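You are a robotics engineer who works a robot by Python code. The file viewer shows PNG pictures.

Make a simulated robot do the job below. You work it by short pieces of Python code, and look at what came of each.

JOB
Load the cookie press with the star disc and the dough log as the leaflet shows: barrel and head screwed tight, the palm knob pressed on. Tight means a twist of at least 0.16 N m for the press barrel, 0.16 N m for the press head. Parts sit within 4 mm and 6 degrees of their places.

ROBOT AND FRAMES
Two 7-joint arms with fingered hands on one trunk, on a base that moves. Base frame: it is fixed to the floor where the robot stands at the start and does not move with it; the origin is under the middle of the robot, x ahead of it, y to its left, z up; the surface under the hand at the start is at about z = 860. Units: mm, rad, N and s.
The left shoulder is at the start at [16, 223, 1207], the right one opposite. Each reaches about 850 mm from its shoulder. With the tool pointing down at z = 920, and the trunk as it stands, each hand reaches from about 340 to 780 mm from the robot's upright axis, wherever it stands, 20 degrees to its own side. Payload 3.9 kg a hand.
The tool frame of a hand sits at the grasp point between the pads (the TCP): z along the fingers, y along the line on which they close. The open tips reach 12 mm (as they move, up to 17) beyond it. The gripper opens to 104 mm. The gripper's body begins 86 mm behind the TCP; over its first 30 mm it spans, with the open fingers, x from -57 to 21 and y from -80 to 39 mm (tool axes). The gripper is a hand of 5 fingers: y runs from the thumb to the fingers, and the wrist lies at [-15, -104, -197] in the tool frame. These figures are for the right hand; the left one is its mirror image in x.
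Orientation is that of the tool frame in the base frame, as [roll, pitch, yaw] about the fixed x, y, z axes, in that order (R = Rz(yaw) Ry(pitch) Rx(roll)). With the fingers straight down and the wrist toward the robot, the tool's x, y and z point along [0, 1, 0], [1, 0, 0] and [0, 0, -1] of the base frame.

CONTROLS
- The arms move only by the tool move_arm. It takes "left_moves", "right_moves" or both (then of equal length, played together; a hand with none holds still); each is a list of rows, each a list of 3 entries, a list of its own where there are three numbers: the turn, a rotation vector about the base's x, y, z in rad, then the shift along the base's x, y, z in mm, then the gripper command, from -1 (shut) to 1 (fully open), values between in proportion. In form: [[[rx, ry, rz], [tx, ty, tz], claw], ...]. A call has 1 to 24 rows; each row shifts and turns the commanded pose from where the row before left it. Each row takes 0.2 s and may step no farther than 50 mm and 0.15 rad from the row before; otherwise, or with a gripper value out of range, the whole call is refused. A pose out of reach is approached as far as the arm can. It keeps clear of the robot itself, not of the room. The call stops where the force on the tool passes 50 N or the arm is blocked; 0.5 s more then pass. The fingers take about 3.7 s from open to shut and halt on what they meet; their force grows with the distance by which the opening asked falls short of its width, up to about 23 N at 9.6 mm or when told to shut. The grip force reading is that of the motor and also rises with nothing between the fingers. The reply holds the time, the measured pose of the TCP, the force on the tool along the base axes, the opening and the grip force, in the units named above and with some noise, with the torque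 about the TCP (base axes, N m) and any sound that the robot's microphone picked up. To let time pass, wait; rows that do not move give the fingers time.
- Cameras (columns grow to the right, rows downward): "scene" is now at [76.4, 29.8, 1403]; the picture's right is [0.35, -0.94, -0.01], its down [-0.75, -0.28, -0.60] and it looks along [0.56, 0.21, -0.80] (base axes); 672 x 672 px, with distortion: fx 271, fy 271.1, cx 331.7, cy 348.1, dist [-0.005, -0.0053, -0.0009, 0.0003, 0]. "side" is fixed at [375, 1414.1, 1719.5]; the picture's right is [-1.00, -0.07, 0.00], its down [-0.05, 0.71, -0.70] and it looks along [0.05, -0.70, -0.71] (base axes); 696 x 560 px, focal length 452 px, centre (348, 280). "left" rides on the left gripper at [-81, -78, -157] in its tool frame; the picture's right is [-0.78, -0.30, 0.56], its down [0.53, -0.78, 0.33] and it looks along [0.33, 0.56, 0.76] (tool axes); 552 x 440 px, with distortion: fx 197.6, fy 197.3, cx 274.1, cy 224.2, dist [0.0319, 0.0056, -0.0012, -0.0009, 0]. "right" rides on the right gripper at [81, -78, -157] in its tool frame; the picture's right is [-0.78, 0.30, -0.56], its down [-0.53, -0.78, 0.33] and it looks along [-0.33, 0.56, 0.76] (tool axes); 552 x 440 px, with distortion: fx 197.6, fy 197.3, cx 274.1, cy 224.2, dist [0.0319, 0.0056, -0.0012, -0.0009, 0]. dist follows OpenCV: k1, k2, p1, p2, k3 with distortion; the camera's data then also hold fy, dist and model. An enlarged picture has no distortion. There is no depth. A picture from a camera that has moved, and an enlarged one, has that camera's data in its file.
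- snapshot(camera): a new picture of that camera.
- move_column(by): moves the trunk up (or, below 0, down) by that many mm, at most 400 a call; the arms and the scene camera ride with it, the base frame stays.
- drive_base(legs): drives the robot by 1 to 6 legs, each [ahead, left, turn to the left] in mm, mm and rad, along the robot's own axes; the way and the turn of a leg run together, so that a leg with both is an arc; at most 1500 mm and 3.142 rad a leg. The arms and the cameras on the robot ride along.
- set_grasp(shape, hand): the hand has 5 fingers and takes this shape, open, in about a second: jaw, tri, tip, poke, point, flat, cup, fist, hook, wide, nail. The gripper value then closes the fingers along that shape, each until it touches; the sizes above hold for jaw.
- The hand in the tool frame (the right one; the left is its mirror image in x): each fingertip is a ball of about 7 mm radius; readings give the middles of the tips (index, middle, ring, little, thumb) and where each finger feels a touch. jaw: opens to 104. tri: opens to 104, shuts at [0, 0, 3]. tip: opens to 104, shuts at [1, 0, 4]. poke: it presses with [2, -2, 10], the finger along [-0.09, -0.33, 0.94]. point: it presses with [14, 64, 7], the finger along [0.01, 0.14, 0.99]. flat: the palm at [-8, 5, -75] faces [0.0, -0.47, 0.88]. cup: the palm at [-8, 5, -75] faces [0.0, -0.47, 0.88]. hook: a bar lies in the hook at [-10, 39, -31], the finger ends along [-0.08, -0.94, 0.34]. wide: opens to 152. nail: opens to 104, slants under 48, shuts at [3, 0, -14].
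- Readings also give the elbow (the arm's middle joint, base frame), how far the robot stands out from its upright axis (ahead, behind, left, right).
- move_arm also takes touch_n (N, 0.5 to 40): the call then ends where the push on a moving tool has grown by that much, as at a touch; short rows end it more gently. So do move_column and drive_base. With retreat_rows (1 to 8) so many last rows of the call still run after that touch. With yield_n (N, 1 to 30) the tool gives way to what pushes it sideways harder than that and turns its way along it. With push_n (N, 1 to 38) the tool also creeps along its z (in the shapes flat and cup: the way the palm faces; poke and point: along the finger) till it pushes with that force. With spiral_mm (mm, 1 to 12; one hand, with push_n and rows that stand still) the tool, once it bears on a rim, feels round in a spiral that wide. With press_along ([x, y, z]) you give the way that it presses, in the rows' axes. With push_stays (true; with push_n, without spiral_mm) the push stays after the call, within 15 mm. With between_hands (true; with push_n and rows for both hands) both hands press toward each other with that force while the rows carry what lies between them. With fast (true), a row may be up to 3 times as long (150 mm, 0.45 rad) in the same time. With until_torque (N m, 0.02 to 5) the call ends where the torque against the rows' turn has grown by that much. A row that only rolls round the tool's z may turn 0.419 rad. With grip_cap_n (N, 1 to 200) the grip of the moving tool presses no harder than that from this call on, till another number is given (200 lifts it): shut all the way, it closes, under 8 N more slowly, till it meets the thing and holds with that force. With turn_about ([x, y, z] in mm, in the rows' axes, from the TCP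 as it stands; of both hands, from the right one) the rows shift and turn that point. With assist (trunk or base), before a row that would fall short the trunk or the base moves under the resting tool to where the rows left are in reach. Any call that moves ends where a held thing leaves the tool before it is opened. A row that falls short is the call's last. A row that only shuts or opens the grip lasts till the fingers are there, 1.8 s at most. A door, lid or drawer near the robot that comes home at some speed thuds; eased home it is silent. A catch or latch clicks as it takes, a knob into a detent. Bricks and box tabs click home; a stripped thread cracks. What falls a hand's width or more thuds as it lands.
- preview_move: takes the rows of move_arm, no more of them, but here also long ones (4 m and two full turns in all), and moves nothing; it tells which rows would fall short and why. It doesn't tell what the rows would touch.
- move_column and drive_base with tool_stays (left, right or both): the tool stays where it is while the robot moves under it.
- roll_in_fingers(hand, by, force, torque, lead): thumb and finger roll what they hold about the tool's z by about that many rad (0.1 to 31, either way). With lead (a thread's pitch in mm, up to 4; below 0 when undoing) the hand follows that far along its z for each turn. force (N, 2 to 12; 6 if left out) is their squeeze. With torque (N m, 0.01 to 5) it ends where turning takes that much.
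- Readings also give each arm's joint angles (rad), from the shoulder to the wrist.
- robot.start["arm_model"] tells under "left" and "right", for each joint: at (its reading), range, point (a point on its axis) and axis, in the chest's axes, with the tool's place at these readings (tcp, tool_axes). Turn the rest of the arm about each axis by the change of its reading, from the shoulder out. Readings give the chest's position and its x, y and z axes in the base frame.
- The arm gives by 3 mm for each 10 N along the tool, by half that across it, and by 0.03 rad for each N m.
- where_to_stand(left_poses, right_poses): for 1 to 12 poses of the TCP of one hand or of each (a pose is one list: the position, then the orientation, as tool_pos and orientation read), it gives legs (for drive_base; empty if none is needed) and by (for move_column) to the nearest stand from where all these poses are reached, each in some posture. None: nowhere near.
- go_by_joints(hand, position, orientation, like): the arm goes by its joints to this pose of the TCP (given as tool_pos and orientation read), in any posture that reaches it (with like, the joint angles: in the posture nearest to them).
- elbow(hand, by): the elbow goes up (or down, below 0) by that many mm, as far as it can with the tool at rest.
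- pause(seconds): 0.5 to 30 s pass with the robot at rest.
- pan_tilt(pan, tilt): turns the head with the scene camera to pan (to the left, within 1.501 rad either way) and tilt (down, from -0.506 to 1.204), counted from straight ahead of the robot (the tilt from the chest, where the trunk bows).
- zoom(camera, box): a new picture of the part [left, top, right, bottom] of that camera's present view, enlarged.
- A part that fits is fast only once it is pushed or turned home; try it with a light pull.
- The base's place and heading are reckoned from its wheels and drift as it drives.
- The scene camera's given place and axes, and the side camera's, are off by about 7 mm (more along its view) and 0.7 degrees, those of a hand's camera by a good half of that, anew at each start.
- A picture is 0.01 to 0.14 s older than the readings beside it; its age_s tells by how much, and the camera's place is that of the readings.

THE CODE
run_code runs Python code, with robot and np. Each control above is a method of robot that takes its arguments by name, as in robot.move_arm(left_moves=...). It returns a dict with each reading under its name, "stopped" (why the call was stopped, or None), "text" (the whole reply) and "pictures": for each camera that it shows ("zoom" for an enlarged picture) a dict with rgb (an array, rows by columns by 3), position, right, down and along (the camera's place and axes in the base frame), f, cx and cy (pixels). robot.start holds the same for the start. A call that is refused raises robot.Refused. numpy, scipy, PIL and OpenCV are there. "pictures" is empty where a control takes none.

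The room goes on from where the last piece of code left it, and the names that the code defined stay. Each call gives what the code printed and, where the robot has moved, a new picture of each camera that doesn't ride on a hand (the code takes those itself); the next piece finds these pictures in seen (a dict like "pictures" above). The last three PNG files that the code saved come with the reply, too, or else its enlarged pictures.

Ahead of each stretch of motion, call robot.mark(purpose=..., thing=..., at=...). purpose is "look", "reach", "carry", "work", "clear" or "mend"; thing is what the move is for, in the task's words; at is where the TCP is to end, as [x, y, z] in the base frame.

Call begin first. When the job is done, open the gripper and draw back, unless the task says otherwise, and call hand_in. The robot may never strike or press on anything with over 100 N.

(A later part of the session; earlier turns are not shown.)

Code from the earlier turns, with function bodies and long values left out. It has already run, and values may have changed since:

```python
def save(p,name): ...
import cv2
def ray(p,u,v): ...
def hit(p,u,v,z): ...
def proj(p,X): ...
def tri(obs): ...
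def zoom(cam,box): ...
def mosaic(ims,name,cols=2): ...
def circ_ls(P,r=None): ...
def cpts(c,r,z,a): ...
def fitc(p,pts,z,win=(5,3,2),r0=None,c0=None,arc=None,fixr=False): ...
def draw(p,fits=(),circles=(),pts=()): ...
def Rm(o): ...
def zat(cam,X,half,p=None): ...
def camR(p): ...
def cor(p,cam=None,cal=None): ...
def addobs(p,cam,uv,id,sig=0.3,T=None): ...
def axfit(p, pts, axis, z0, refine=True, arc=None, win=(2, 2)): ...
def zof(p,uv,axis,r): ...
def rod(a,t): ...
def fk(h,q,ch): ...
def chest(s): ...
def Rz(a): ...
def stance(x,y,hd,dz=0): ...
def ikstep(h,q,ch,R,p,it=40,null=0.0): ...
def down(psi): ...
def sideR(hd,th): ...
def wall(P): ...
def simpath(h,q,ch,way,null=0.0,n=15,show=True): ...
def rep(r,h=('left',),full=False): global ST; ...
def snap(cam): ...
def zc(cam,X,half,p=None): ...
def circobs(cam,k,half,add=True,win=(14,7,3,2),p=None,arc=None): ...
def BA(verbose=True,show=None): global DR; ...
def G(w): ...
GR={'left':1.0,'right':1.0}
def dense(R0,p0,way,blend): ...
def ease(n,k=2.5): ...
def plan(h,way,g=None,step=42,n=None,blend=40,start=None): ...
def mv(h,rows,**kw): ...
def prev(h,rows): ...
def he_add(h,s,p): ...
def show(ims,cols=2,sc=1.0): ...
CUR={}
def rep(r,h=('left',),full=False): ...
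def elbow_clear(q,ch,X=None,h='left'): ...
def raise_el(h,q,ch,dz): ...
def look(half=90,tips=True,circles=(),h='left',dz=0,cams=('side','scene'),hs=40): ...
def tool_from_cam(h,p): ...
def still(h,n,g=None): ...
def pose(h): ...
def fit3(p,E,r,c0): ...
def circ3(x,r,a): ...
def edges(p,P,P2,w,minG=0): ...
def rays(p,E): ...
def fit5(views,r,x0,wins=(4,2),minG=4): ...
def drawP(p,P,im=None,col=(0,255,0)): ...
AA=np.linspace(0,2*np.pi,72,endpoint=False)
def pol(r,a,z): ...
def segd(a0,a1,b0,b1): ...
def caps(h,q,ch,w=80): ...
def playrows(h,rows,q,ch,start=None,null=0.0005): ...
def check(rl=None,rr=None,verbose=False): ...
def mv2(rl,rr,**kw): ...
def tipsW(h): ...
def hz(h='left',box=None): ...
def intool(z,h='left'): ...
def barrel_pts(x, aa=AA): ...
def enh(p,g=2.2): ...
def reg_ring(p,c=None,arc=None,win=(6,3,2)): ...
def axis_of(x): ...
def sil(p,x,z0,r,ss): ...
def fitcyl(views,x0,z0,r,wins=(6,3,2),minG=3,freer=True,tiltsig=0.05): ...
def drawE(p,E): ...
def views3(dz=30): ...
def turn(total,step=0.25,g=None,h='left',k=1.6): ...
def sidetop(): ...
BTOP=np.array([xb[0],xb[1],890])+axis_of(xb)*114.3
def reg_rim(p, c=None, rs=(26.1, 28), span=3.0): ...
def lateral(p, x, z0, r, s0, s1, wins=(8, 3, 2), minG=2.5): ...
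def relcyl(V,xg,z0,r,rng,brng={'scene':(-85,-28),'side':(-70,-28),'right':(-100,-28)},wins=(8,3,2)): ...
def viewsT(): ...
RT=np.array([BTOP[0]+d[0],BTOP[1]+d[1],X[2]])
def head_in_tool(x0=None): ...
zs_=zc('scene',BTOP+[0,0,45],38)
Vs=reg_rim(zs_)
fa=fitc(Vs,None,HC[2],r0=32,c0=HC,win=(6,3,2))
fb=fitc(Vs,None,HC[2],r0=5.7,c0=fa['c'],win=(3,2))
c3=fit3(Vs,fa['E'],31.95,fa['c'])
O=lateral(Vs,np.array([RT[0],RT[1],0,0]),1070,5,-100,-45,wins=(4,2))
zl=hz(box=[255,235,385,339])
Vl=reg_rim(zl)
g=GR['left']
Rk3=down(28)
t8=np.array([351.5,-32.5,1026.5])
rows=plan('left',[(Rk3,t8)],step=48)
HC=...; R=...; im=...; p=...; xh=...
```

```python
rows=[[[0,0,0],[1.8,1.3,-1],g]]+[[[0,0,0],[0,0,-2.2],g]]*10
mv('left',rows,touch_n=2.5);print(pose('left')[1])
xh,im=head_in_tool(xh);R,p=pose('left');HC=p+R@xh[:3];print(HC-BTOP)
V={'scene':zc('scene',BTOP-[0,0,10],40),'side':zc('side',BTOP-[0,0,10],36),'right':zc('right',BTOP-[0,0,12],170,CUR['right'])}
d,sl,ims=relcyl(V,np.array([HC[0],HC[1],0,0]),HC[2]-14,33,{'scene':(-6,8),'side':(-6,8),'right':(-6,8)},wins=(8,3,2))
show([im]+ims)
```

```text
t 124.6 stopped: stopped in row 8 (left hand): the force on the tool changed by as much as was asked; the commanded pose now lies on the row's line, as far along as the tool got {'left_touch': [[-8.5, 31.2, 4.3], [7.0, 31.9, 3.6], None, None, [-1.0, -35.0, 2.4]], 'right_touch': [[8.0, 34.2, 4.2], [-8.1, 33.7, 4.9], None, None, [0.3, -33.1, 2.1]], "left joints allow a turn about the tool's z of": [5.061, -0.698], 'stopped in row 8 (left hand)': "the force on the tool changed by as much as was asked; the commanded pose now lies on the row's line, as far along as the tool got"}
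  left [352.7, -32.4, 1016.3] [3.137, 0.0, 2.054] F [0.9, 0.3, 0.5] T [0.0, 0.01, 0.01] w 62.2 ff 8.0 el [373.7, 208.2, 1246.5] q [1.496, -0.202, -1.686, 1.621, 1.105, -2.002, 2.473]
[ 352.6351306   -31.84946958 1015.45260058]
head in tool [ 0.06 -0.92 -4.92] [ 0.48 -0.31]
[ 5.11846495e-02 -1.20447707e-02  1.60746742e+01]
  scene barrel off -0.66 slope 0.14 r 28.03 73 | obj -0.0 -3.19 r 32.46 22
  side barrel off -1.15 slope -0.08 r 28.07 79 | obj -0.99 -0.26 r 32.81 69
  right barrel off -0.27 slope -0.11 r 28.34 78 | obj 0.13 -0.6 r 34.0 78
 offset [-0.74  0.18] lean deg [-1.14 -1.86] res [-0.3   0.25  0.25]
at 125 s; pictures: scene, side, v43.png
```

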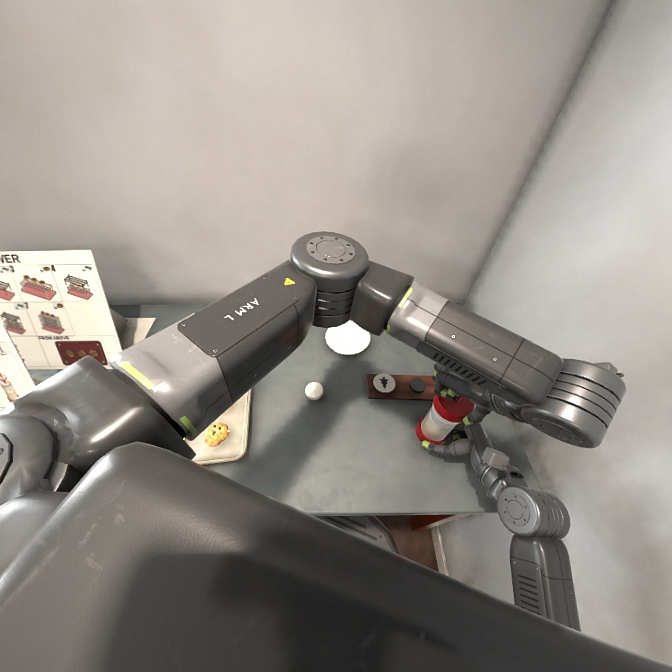

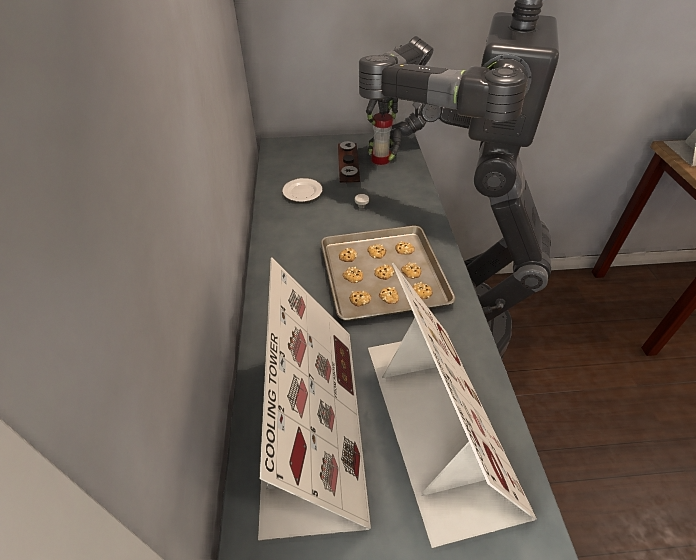

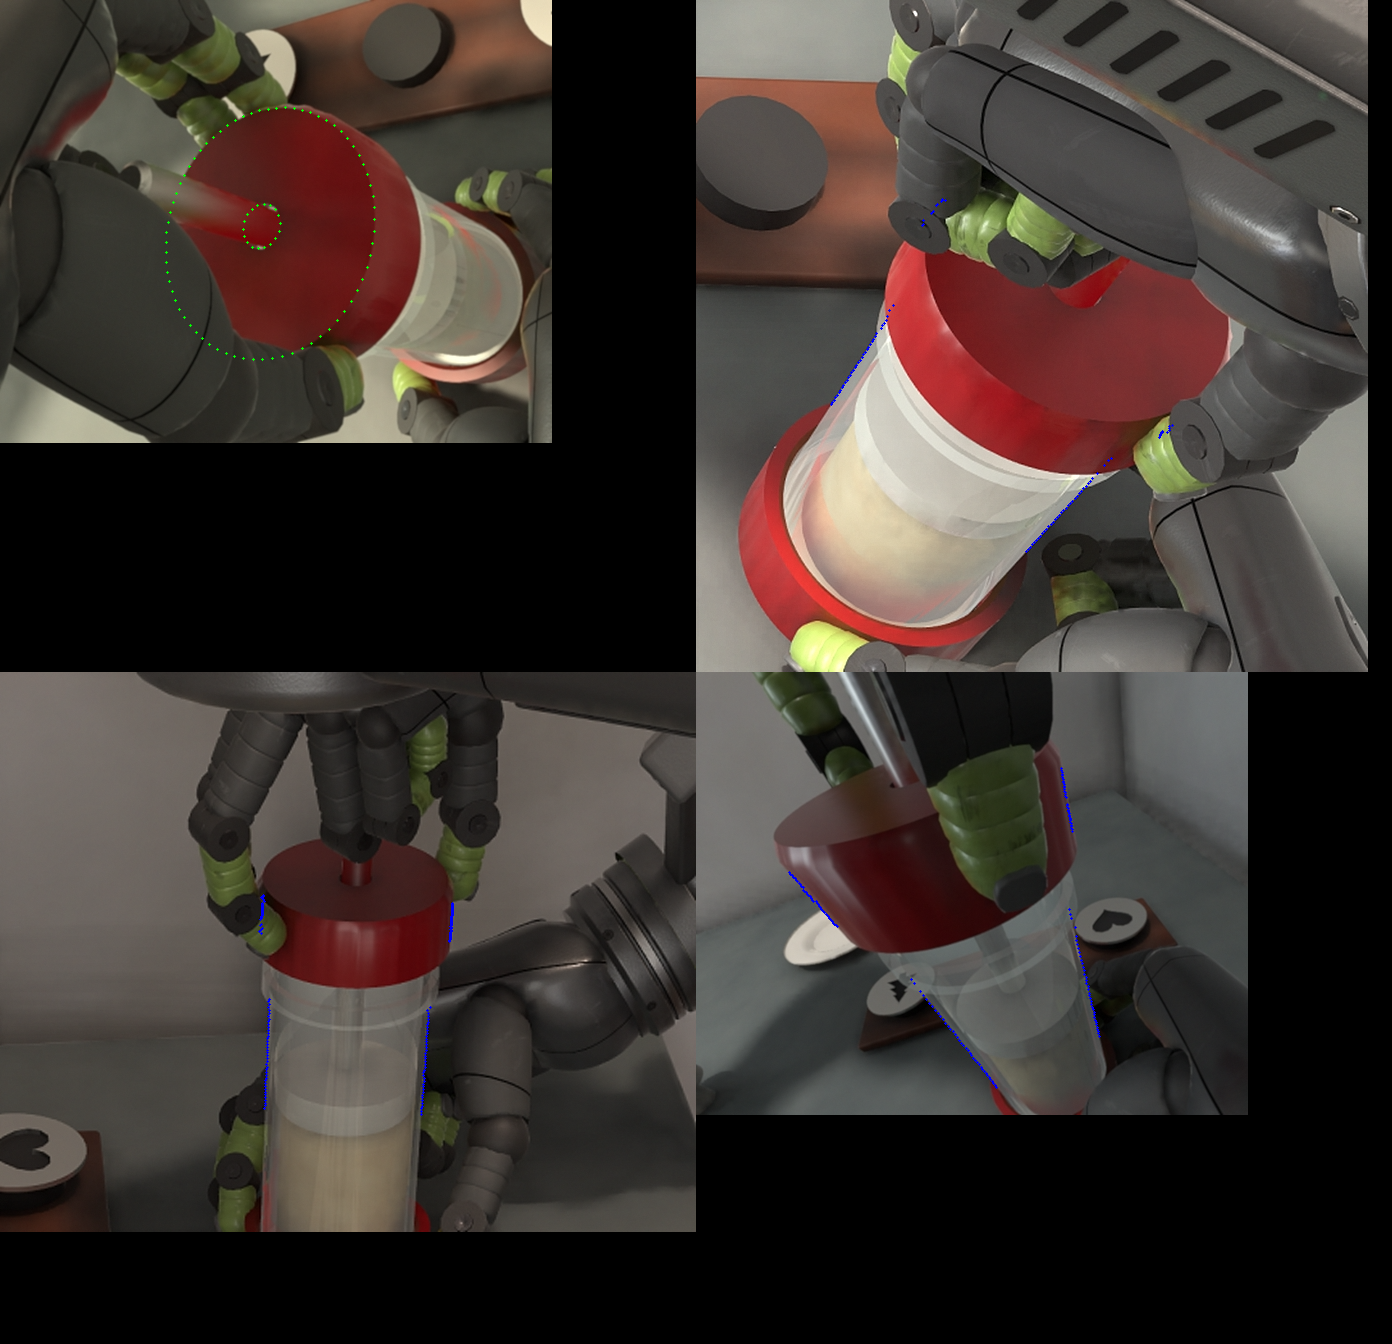

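```python
robot.mark(purpose='work',thing='press head',at=[352.5,-32.3,1005])
SB=[358,95,404,132];st0=sidetop()
rows=turn(4.4,0.3);check(rows)
if prev('left',rows):
    mv('left',rows,push_n=3,until_torque=0.12);print(pose('left')[1],ST['right_ft_torque'],ST['right_wrist_force'])
    xh,im=head_in_tool(xh);show([im,zc('right',BTOP-[0,0,12],170,CUR['right']),st0,sidetop()])
```

```text
arms (21, 'fing', 'cam') wall (105, 'wrist') rod (196, 'elbow') end elbows [ 355.  175. 1266.] [-115. -137.  964.]
16 rows: every row is in reach
t 128.3 stopped: None {'left_touch': [[-8.4, 32.6, 4.4], [6.5, 32.7, 3.4], None, None, [-0.1, -33.8, 3.5]], 'right_touch': [[7.4, 34.7, 3.0], [-8.1, 35.2, 5.3], None, None, [0.1, -32.5, 1.4]], "left joints allow a turn about the tool's z of": [0.698, -5.061]}
  left [352.7, -32.3, 1014.2] [3.138, -0.005, -2.349] F [-2.8, 0.2, 1.9] T [0.03, 0.02, 0.03] w 63.3 ff 7.6 el [358.6, 181.2, 1233.4] q [1.457, -0.3, -1.614, 0.904, 1.916, -2.0, -2.407]
[ 352.42931788  -31.59121346 1013.93616775] [0.04, 0.08, -0.01] [1.1, 0.8, 0.7]
head in tool [ 0.14  0.05 -4.82] [0.15 0.19]
at 128 s; pictures: scene, side, v44.png
```

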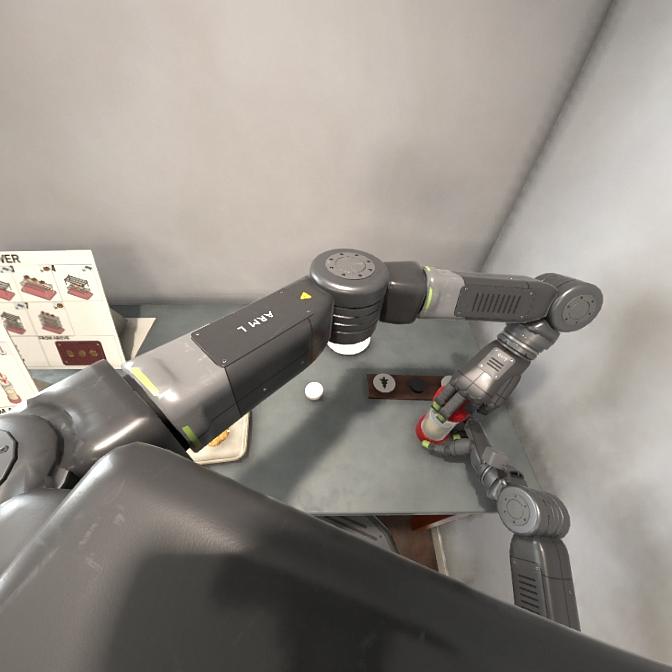

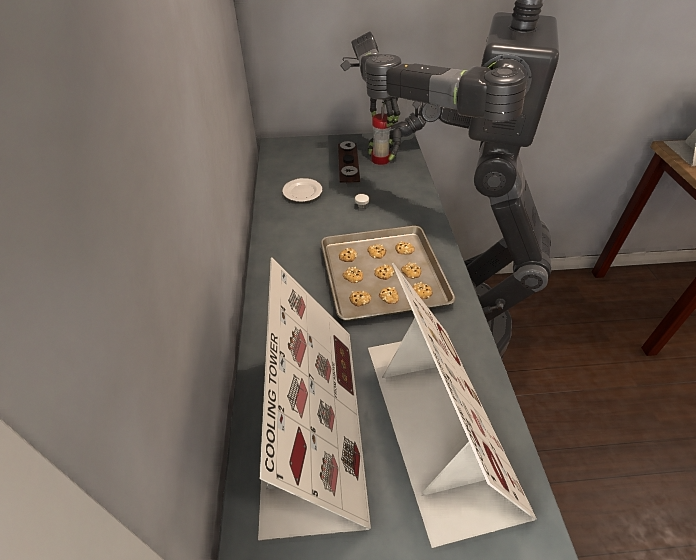

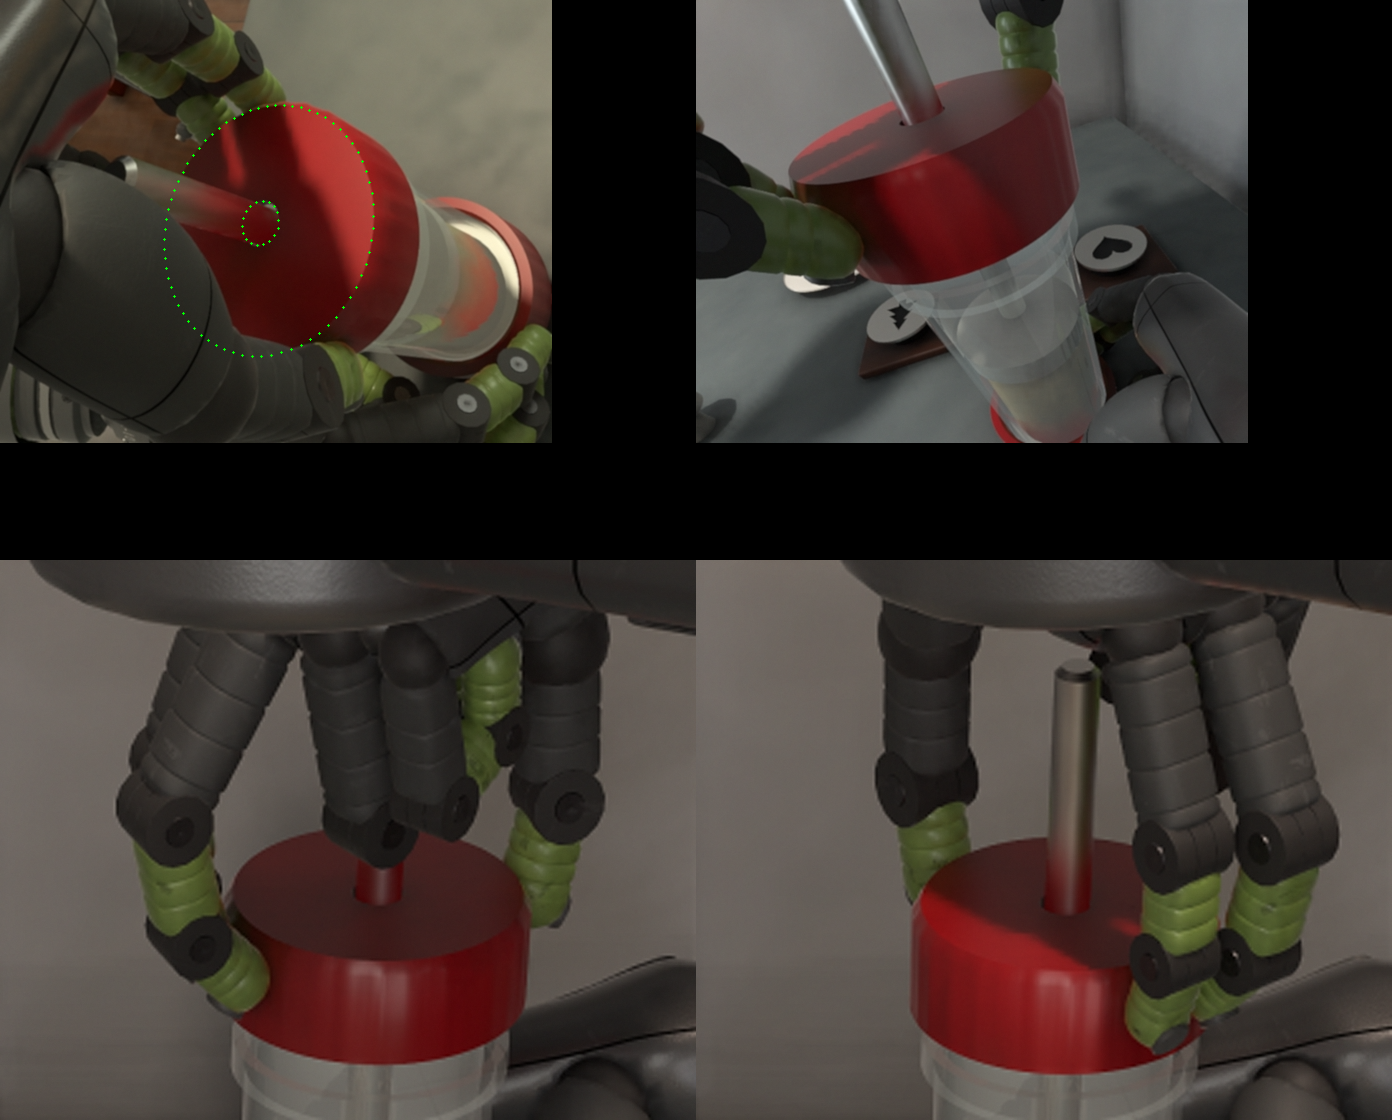

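```python
def regrip(a,shift=(0,0,0),cap=8):
    mv('left',still('left',1,G(79))+turn(-a,0.41,G(79))+[[[0,0,0],list(shift),G(70)]]+still('left',1,G(48)),grip_cap_n=cap)
regrip(4.4,(-0.5,0,0))
rows=turn(4.3,0.3)
if ST['stopped'] is None and prev('left',rows):
    mv('left',rows,push_n=3,until_torque=0.12);print(pose('left')[1],ST['right_ft_torque'],ST['right_wrist_force'])
    xh,im=head_in_tool(xh);show([im,zc('right',BTOP-[0,0,12],170,CUR['right']),st0,sidetop()])
```

```text
t 134.1 stopped: None {'left_touch': [[-7.6, 32.2, 3.7], [8.5, 31.6, 3.5], None, None, [0.4, -34.6, 2.8]], 'right_touch': [[8.5, 34.3, 2.8], [-7.9, 35.6, 4.8], None, None, [0.2, -33.0, 1.0]], "left joints allow a turn about the tool's z of": [5.061, -0.698]}
  left [353.4, -32.1, 1012.8] [3.136, 0.001, 2.056] F [-1.6, 0.0, -0.7] T [0.02, 0.0, -0.02] w 61.0 ff 7.8 el [372.5, 211.0, 1240.1] q [1.47, -0.202, -1.681, 1.618, 1.075, -2.016, 2.466]
16 rows: every row is in reach
t 137.8 stopped: None {'left_touch': [[-8.0, 33.5, 4.0], [8.4, 32.3, 2.9], None, None, [0.5, -33.3, 3.2]], 'right_touch': [[7.9, 34.0, 3.1], [-8.2, 35.1, 4.4], None, None, [0.8, -32.8, 2.0]], "left joints allow a turn about the tool's z of": [0.698, -5.061]}
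  left [352.6, -32.8, 1009.1] [3.14, 0.0, -2.243] F [-0.8, 0.4, 2.1] T [0.01, 0.1, 0.03] w 61.8 ff 8.5 el [360.2, 187.8, 1233.3] q [1.449, -0.279, -1.613, 0.913, 1.943, -1.957, -2.32]
[ 352.24715094  -31.81858932 1008.47069785] [0.0, 0.05, 0.01] [0.5, 0.4, 1.0]
head in tool [ 0.12  0.91 -6.71] [-161.17  -79.2 ]
at 138 s; pictures: scene, side, v45.png
```

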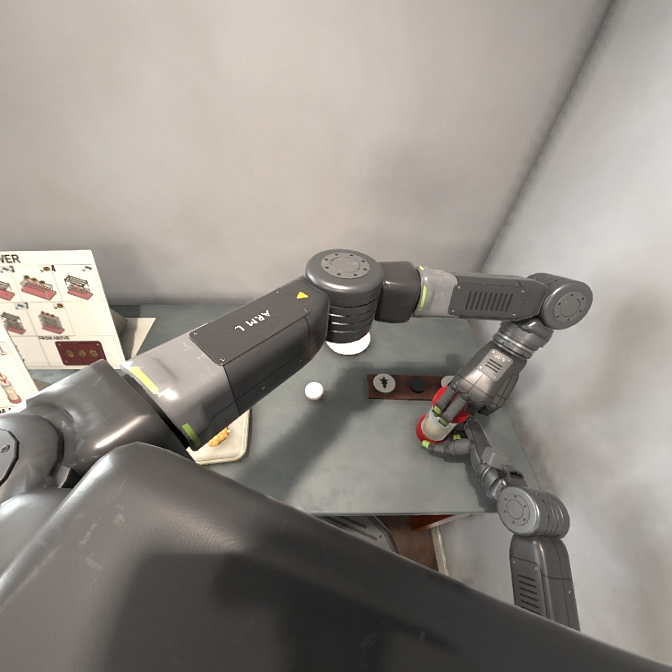

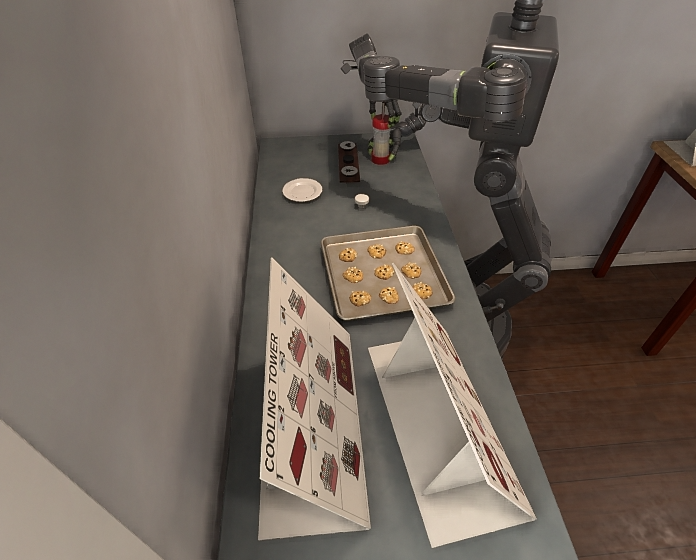

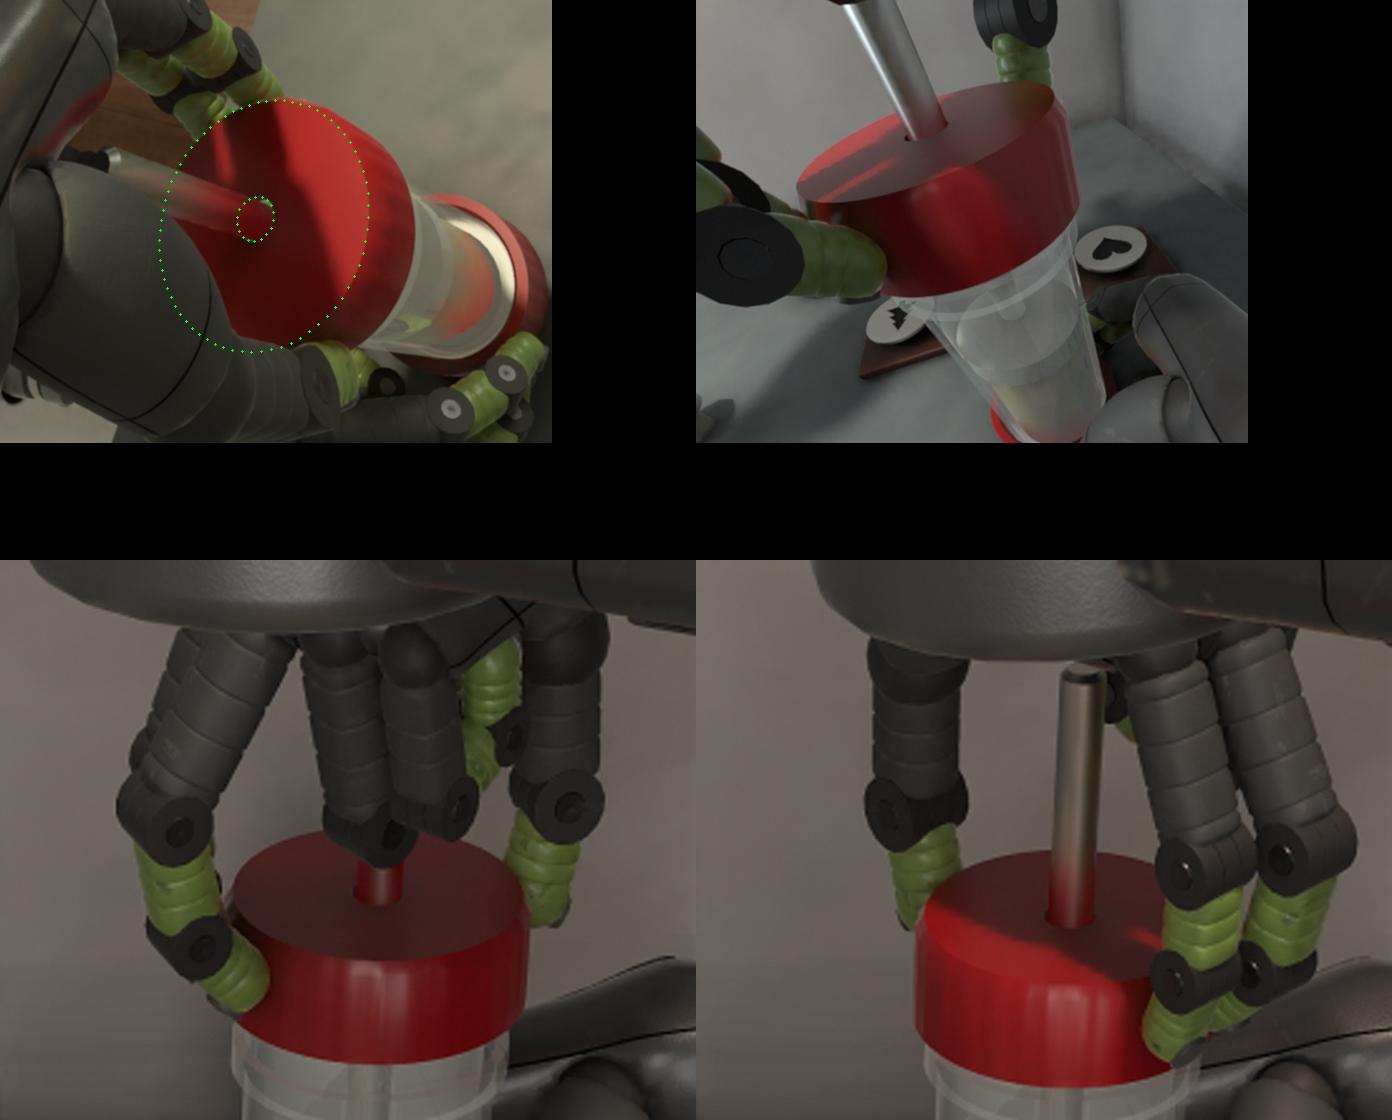

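```python
def regrip(a,up=0,cap=8,gs=48):
    mv('left',still('left',1,G(79))+[[[0,0,0.1],[0,0,up],G(79)]]+turn(-(a-0.1),0.41,G(79))+still('left',1,G(70))+still('left',1,G(gs)),grip_cap_n=cap)
regrip(4.3,up=3,cap=10)
rows=turn(2.4,0.3)[:-1];done=-sum(r_[0][2] for r_ in rows);rows+=[[[0,0,-(4.3-done)/14],[0,0,0],GR['left']]]*14
if ST['stopped'] is None and prev('left',rows):
    mv('left',rows,push_n=3,until_torque=0.16);print(pose('left')[1],ST['right_ft_torque'],ST['right_wrist_force'])
    xh,im=head_in_tool();show([im,zc('right',BTOP-[0,0,12],170,CUR['right']),st0,sidetop()])
```

```text
t 143.8 stopped: None {'left_mean force': [-0.52, -0.16, -0.07], 'left_touch': [[-8.0, 31.7, 4.5], [7.9, 31.3, 3.6], None, None, [-1.0, -34.7, 3.6]], 'right_mean force': [0.71, 0.26, 0.94], 'right_touch': [[8.2, 34.6, 2.4], [-7.9, 34.1, 5.1], None, None, [-1.2, -31.6, 1.8]], "left joints allow a turn about the tool's z of": [2.094, -0.698]}
  left [352.1, -31.5, 1010.0] [3.14, -0.002, 2.058] F [-1.3, 1.0, -0.2] T [-0.01, 0.0, 0.04] w 60.3 ff 9.6 el [373.7, 209.2, 1237.5] q [1.47, -0.201, -1.679, 1.618, 1.079, -2.014, 2.466]
23 rows: every row is in reach
t 148.4 stopped: stopped in row 21 (left hand): the torque grew by the amount asked; the commanded pose is now the measured one {'left_touch': [[-8.0, 31.6, 3.5], [7.1, 32.9, 4.5], None, None, [0.9, -33.8, 3.2]], 'right_touch': [[9.3, 33.9, 3.4], [-7.9, 35.4, 5.0], None, None, [0.3, -32.3, 3.3]], "left joints allow a turn about the tool's z of": [1.396, -4.363], 'stopped in row 21 (left hand)': 'the torque grew by the amount asked; the commanded pose is now the measured one'}
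  left [353.0, -32.6, 1008.9] [3.134, -0.004, -1.653] F [-1.7, -0.1, 0.3] T [-0.03, -0.01, 0.03] w 60.1 ff 9.7 el [384.6, 241.3, 1221.8] q [1.417, -0.098, -1.552, 1.082, 2.054, -1.684, -1.796]
[ 351.98033199  -31.47197034 1007.72612094] [-0.04, 0.07, -0.09] [0.5, -0.5, 0.6]
head in tool [-0.02  0.7  -4.73] [ 0.05 -0.56]
at 148 s; pictures: scene, side, v46.png
```

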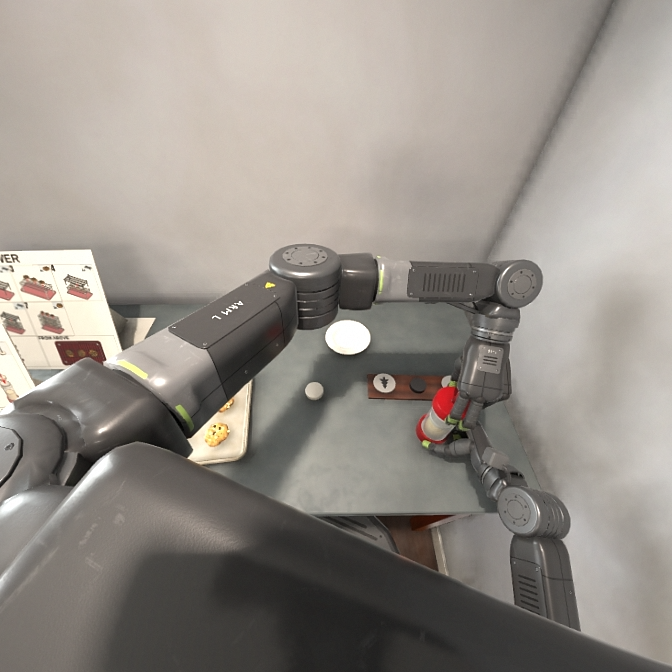

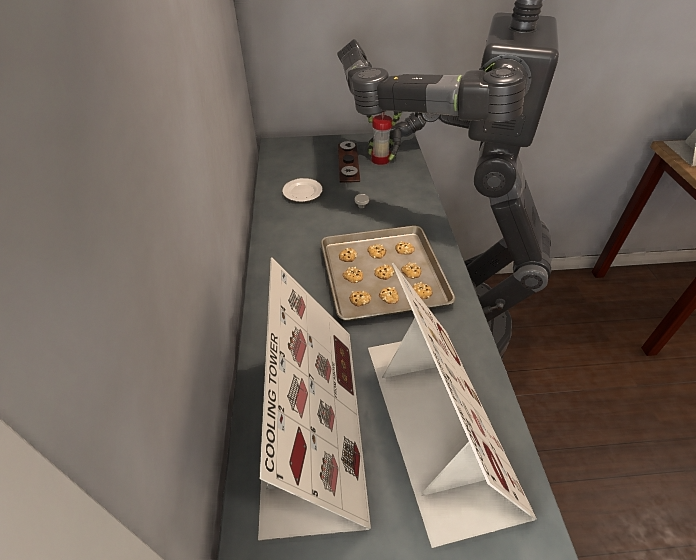

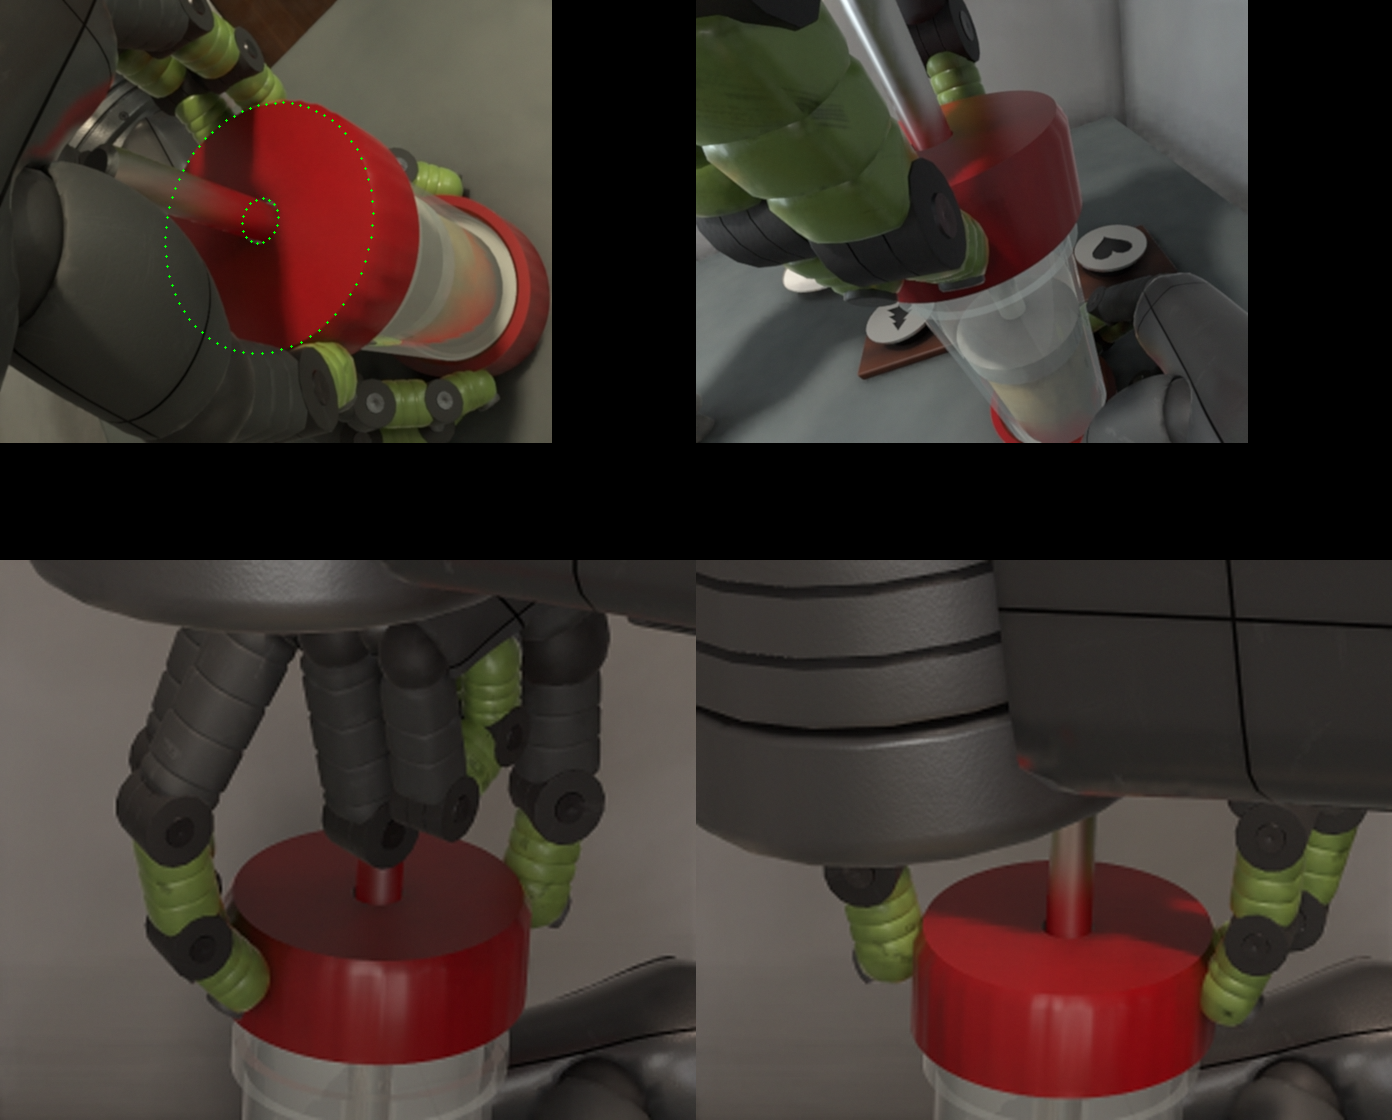

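```python
mv('left',[[[0,0,-0.03],[0,0,0],GR['left']]]*4);print(ST['right_ft_torque'],ST['right_wrist_force'])
tz=ST['left_ft_torque'][2]
if tz<0.25:
    a=float(np.clip((0.28-tz)/1.7,0.03,0.09));mv('left',[[[0,0,-a/3],[0,0,0],GR['left']]]*3);print(ST['right_ft_torque'],ST['right_wrist_force'])
```

```text
t 149.5 stopped: None {'left_touch': [[-7.7, 33.2, 3.4], [7.1, 31.9, 4.4], None, None, [-3.3, -34.3, 3.2]], 'right_touch': [[9.0, 33.3, 2.9], [-7.6, 35.2, 4.2], None, None, [1.2, -32.7, 2.7]], "left joints allow a turn about the tool's z of": [1.222, -4.538]}
  left [352.6, -32.1, 1006.6] [3.138, -0.001, -1.768] F [-0.4, -0.9, 0.0] T [0.01, -0.03, 0.24] w 60.1 ff 10.0 el [381.5, 226.6, 1225.1] q [1.421, -0.141, -1.557, 1.031, 2.039, -1.752, -1.897]
[-0.02, 0.0, -0.22] [1.0, 1.3, -0.2]
t 150.5 stopped: None {'left_touch': [[-7.7, 33.3, 3.9], [6.9, 31.4, 4.2], None, None, [-1.9, -34.5, 2.8]], 'right_touch': [[9.3, 34.1, 2.9], [-8.3, 34.8, 4.7], None, None, [1.2, -33.1, 2.9]], "left joints allow a turn about the tool's z of": [1.222, -4.538]}
  left [352.5, -32.0, 1006.6] [3.138, 0.002, -1.801] F [-0.7, -0.6, 0.7] T [0.01, -0.02, 0.27] w 60.2 ff 10.0 el [378.8, 226.4, 1222.7] q [1.422, -0.154, -1.559, 1.019, 2.032, -1.772, -1.923]
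[-0.03, -0.04, -0.24] [0.4, 0.8, -0.7]
at 151 s; pictures: scene, side
```

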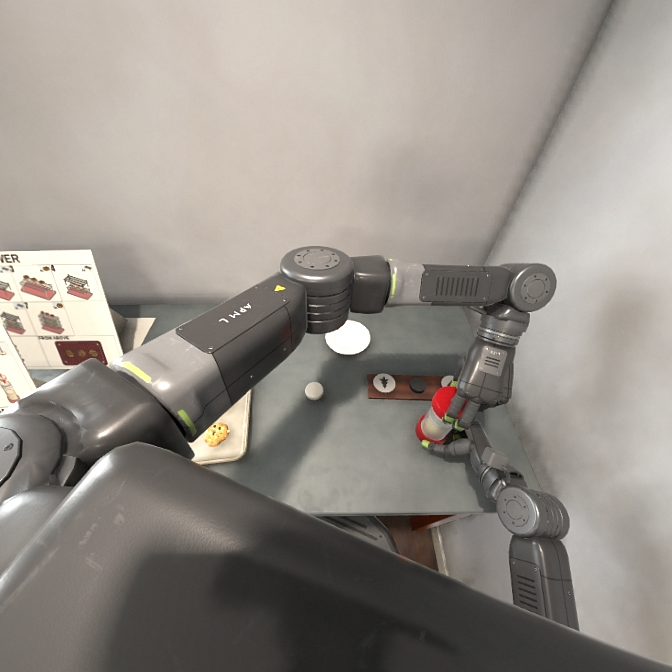

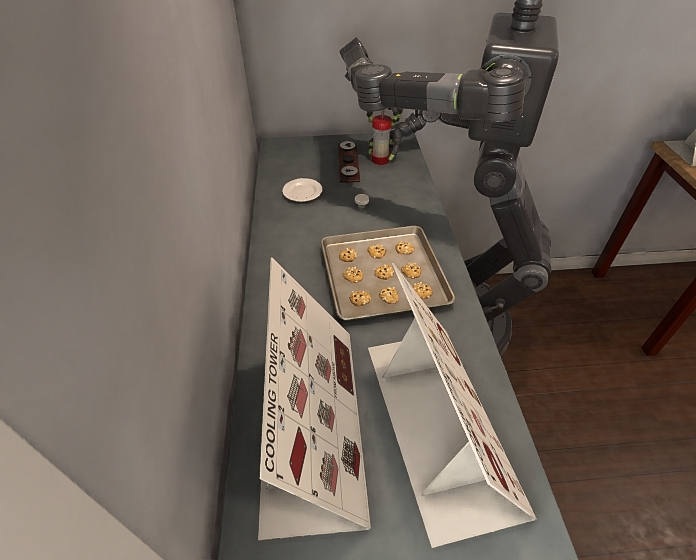

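```python
KN=np.array([405.6,246.5,885.])
za=zc('scene',KN-[0,0,5],20);zb=zc('side',KN-[0,0,8],16)
xk,Es=fitcyl([(za,(-2,2)),(zb,(-2,2))],np.array([*KN[:2],0,0]),885,22,wins=(10,4,2),tiltsig=0.001);KN[:2]=xk[:2]
imb=drawE(zb,Es[1])
for zz_ in range(860,896,5):
    for P_ in sil(zb,np.r_[KN[:2],0,0],zz_,25,np.array([0.])):
        a,b=proj(zb,P_)[0];cv2.putText(imb,str(zz_)[1:],(int(a)+(8 if a>348 else -26),int(b)+4),0,0.4,(0,255,0));cv2.circle(imb,(int(a),int(b)),1,(0,255,0),-1)
show([drawE(za,Es[0]),imb])
Rn=down(-80);R,p=pose('left');tk=np.array([KN[0],KN[1],900.])
wayK=[(down(-150),p+[0,0,75]),(down(-135),p+[2,12,108]),(down(-100),[385,130,1080]),(Rn,tk+[0,-10,90]),(Rn,tk)]
rows=plan('left',wayK,G(79),blend=25,step=44);check(rows);prev('left',rows)
```

```text
cyl [406.17 247.67] tilt deg [-0.    0.01] r 22.06 inl 123 123
arms (23, 'fing', 'cam') wall (105, 'wrist') rod (42, 'cam') end elbows [ 293.  609. 1218.] [-115. -138.  964.]
20 rows: every row is in reach
at 151 s; pictures: scene, side, v47.png
```

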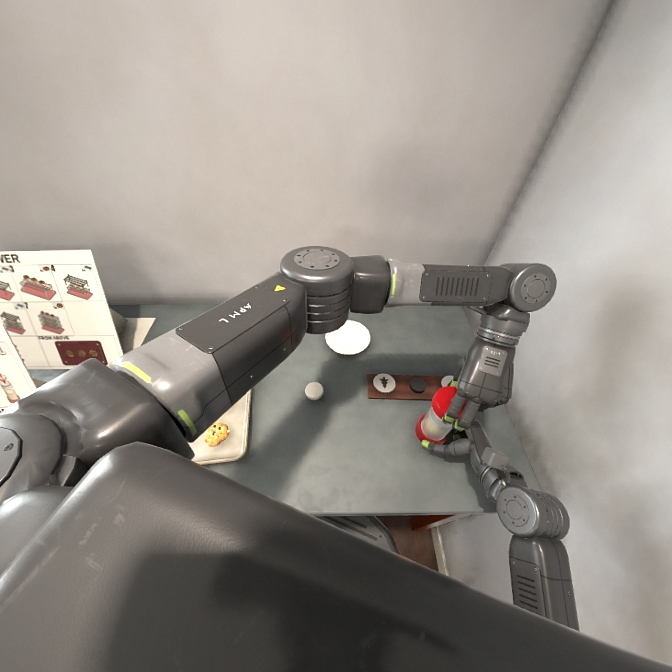

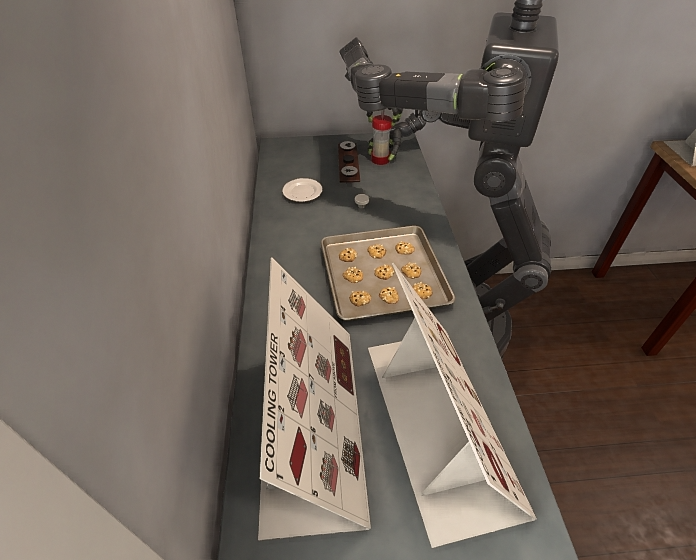

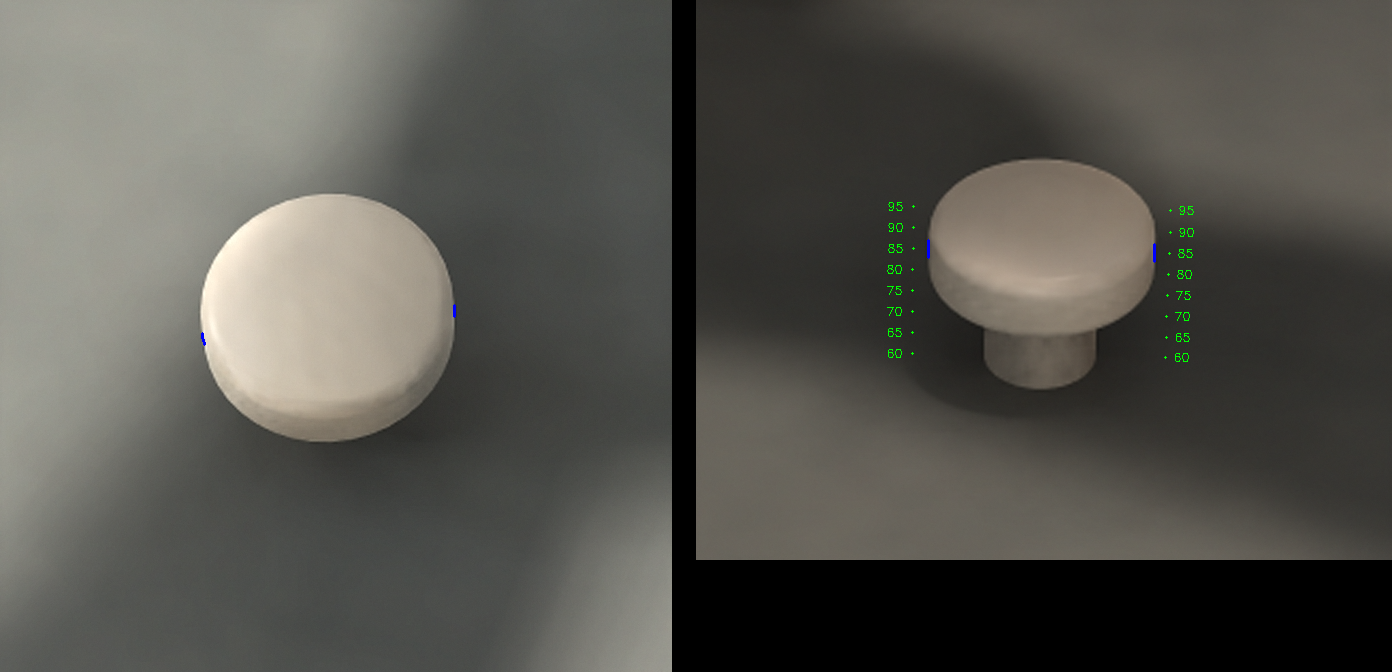

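```python
robot.mark(purpose='clear',thing='press head',at=[354,-20,1114])
mv('left',still('left',1,G(79)))
R,p=pose('left')
wayK=[(down(-150),p+[0,0,75]),(down(-135),p+[2,12,108]),(down(-100),[385,130,1080]),(Rn,tk+[0,-10,90]),(Rn,tk)]
rows=plan('left',wayK,G(79),blend=25,step=44)
for r_ in rows[9:]: r_[2]=G(60)
robot.mark(purpose='reach',thing='palm knob',at=[KN[0],KN[1],889.4])
if prev('left',rows):
    mv('left',rows);print(tk,pose('left')[1],tool_from_cam('left',CUR['left'])[1],ST['left_fingertips'])
    KBX=[225,225,335,313];zl=hz(box=KBX)
    def knob_pts(c,R=np.eye(3),aa=AA): return np.concatenate([c+cpts([0,0],r,dz,aa)@R.T for r,dz in((22,-4.5),(22,3.5),(11,-25.5))])
    KC=np.array([KN[0],KN[1],885.5])
    V={'scene':zc('scene',BTOP+[0,0,5],44),'side':zc('side',BTOP,40),'right':zc('right',BTOP-[0,0,12],170,CUR['right'])}
    d,sl,ims=relcyl(V,np.array([BTOP[0],BTOP[1],0,0]),1070,4.95,{'scene':(-50,-6),'side':(-50,-6),'right':(-52,-30)},wins=(8,3,2))
    show([drawP(zl,knob_pts(KC))]+ims)
```

```text
t 152.1 stopped: None {'left_mean force': [-0.31, -0.31, 0.32], 'right_mean force': [0.85, 0.79, 0.58], 'right_touch': [[8.3, 34.1, 2.8], [-8.5, 34.8, 5.1], None, None, [-1.0, -32.2, 2.7]], "left joints allow a turn about the tool's z of": [1.222, -4.538]}
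  left [352.5, -31.8, 1006.5] [3.137, 0.003, -1.81] F [0.2, 0.2, 0.3] T [0.02, 0.03, 0.01] w 80.3 ff 0.0 el [379.0, 223.4, 1222.6] q [1.422, -0.157, -1.56, 1.016, 2.032, -1.775, -1.93]
20 rows: every row is in reach
t 156.8 stopped: None {'right_touch': [[8.3, 34.3, 3.7], [-8.8, 35.5, 5.1], None, None, [-1.3, -33.0, 2.3]], "left joints allow a turn about the tool's z of": [3.316, 0.0]}
  left [405.1, 250.8, 899.4] [3.137, -0.006, 0.172] F [0.5, 0.1, 0.5] T [-0.03, 0.0, -0.01] w 60.6 ff 0.1 el [294.9, 612.3, 1223.5] q [1.283, 1.134, -1.84, 2.061, 1.36, -0.538, -0.272]
[406.17370368 247.66635123 900.        ] [405.23986385 251.28651507 899.07387652] [405.3797277  251.77303014 898.74775305] [[-8.9, 36.5, 3.1], [8.9, 36.5, 4.6], [24.4, -7.3, -54.4], [35.6, -7.9, -61.0], [-0.3, -38.7, 3.3]]
  scene barrel off 0.97 slope -0.04 r 28.12 60 | obj -0.18 0.23 r 5.0 80
  side barrel off -0.95 slope -0.04 r 28.11 75 | obj 0.09 0.06 r 4.92 81
  right barrel off 0.71 slope -0.11 r 26.84 66 | obj -0.09 -0.11 r 4.17 73
 offset [ 0.03 -0.15] lean deg [0.15 0.03] res [ 0.08 -0.06 -0.07]
at 157 s; pictures: scene, side, v48.png
```

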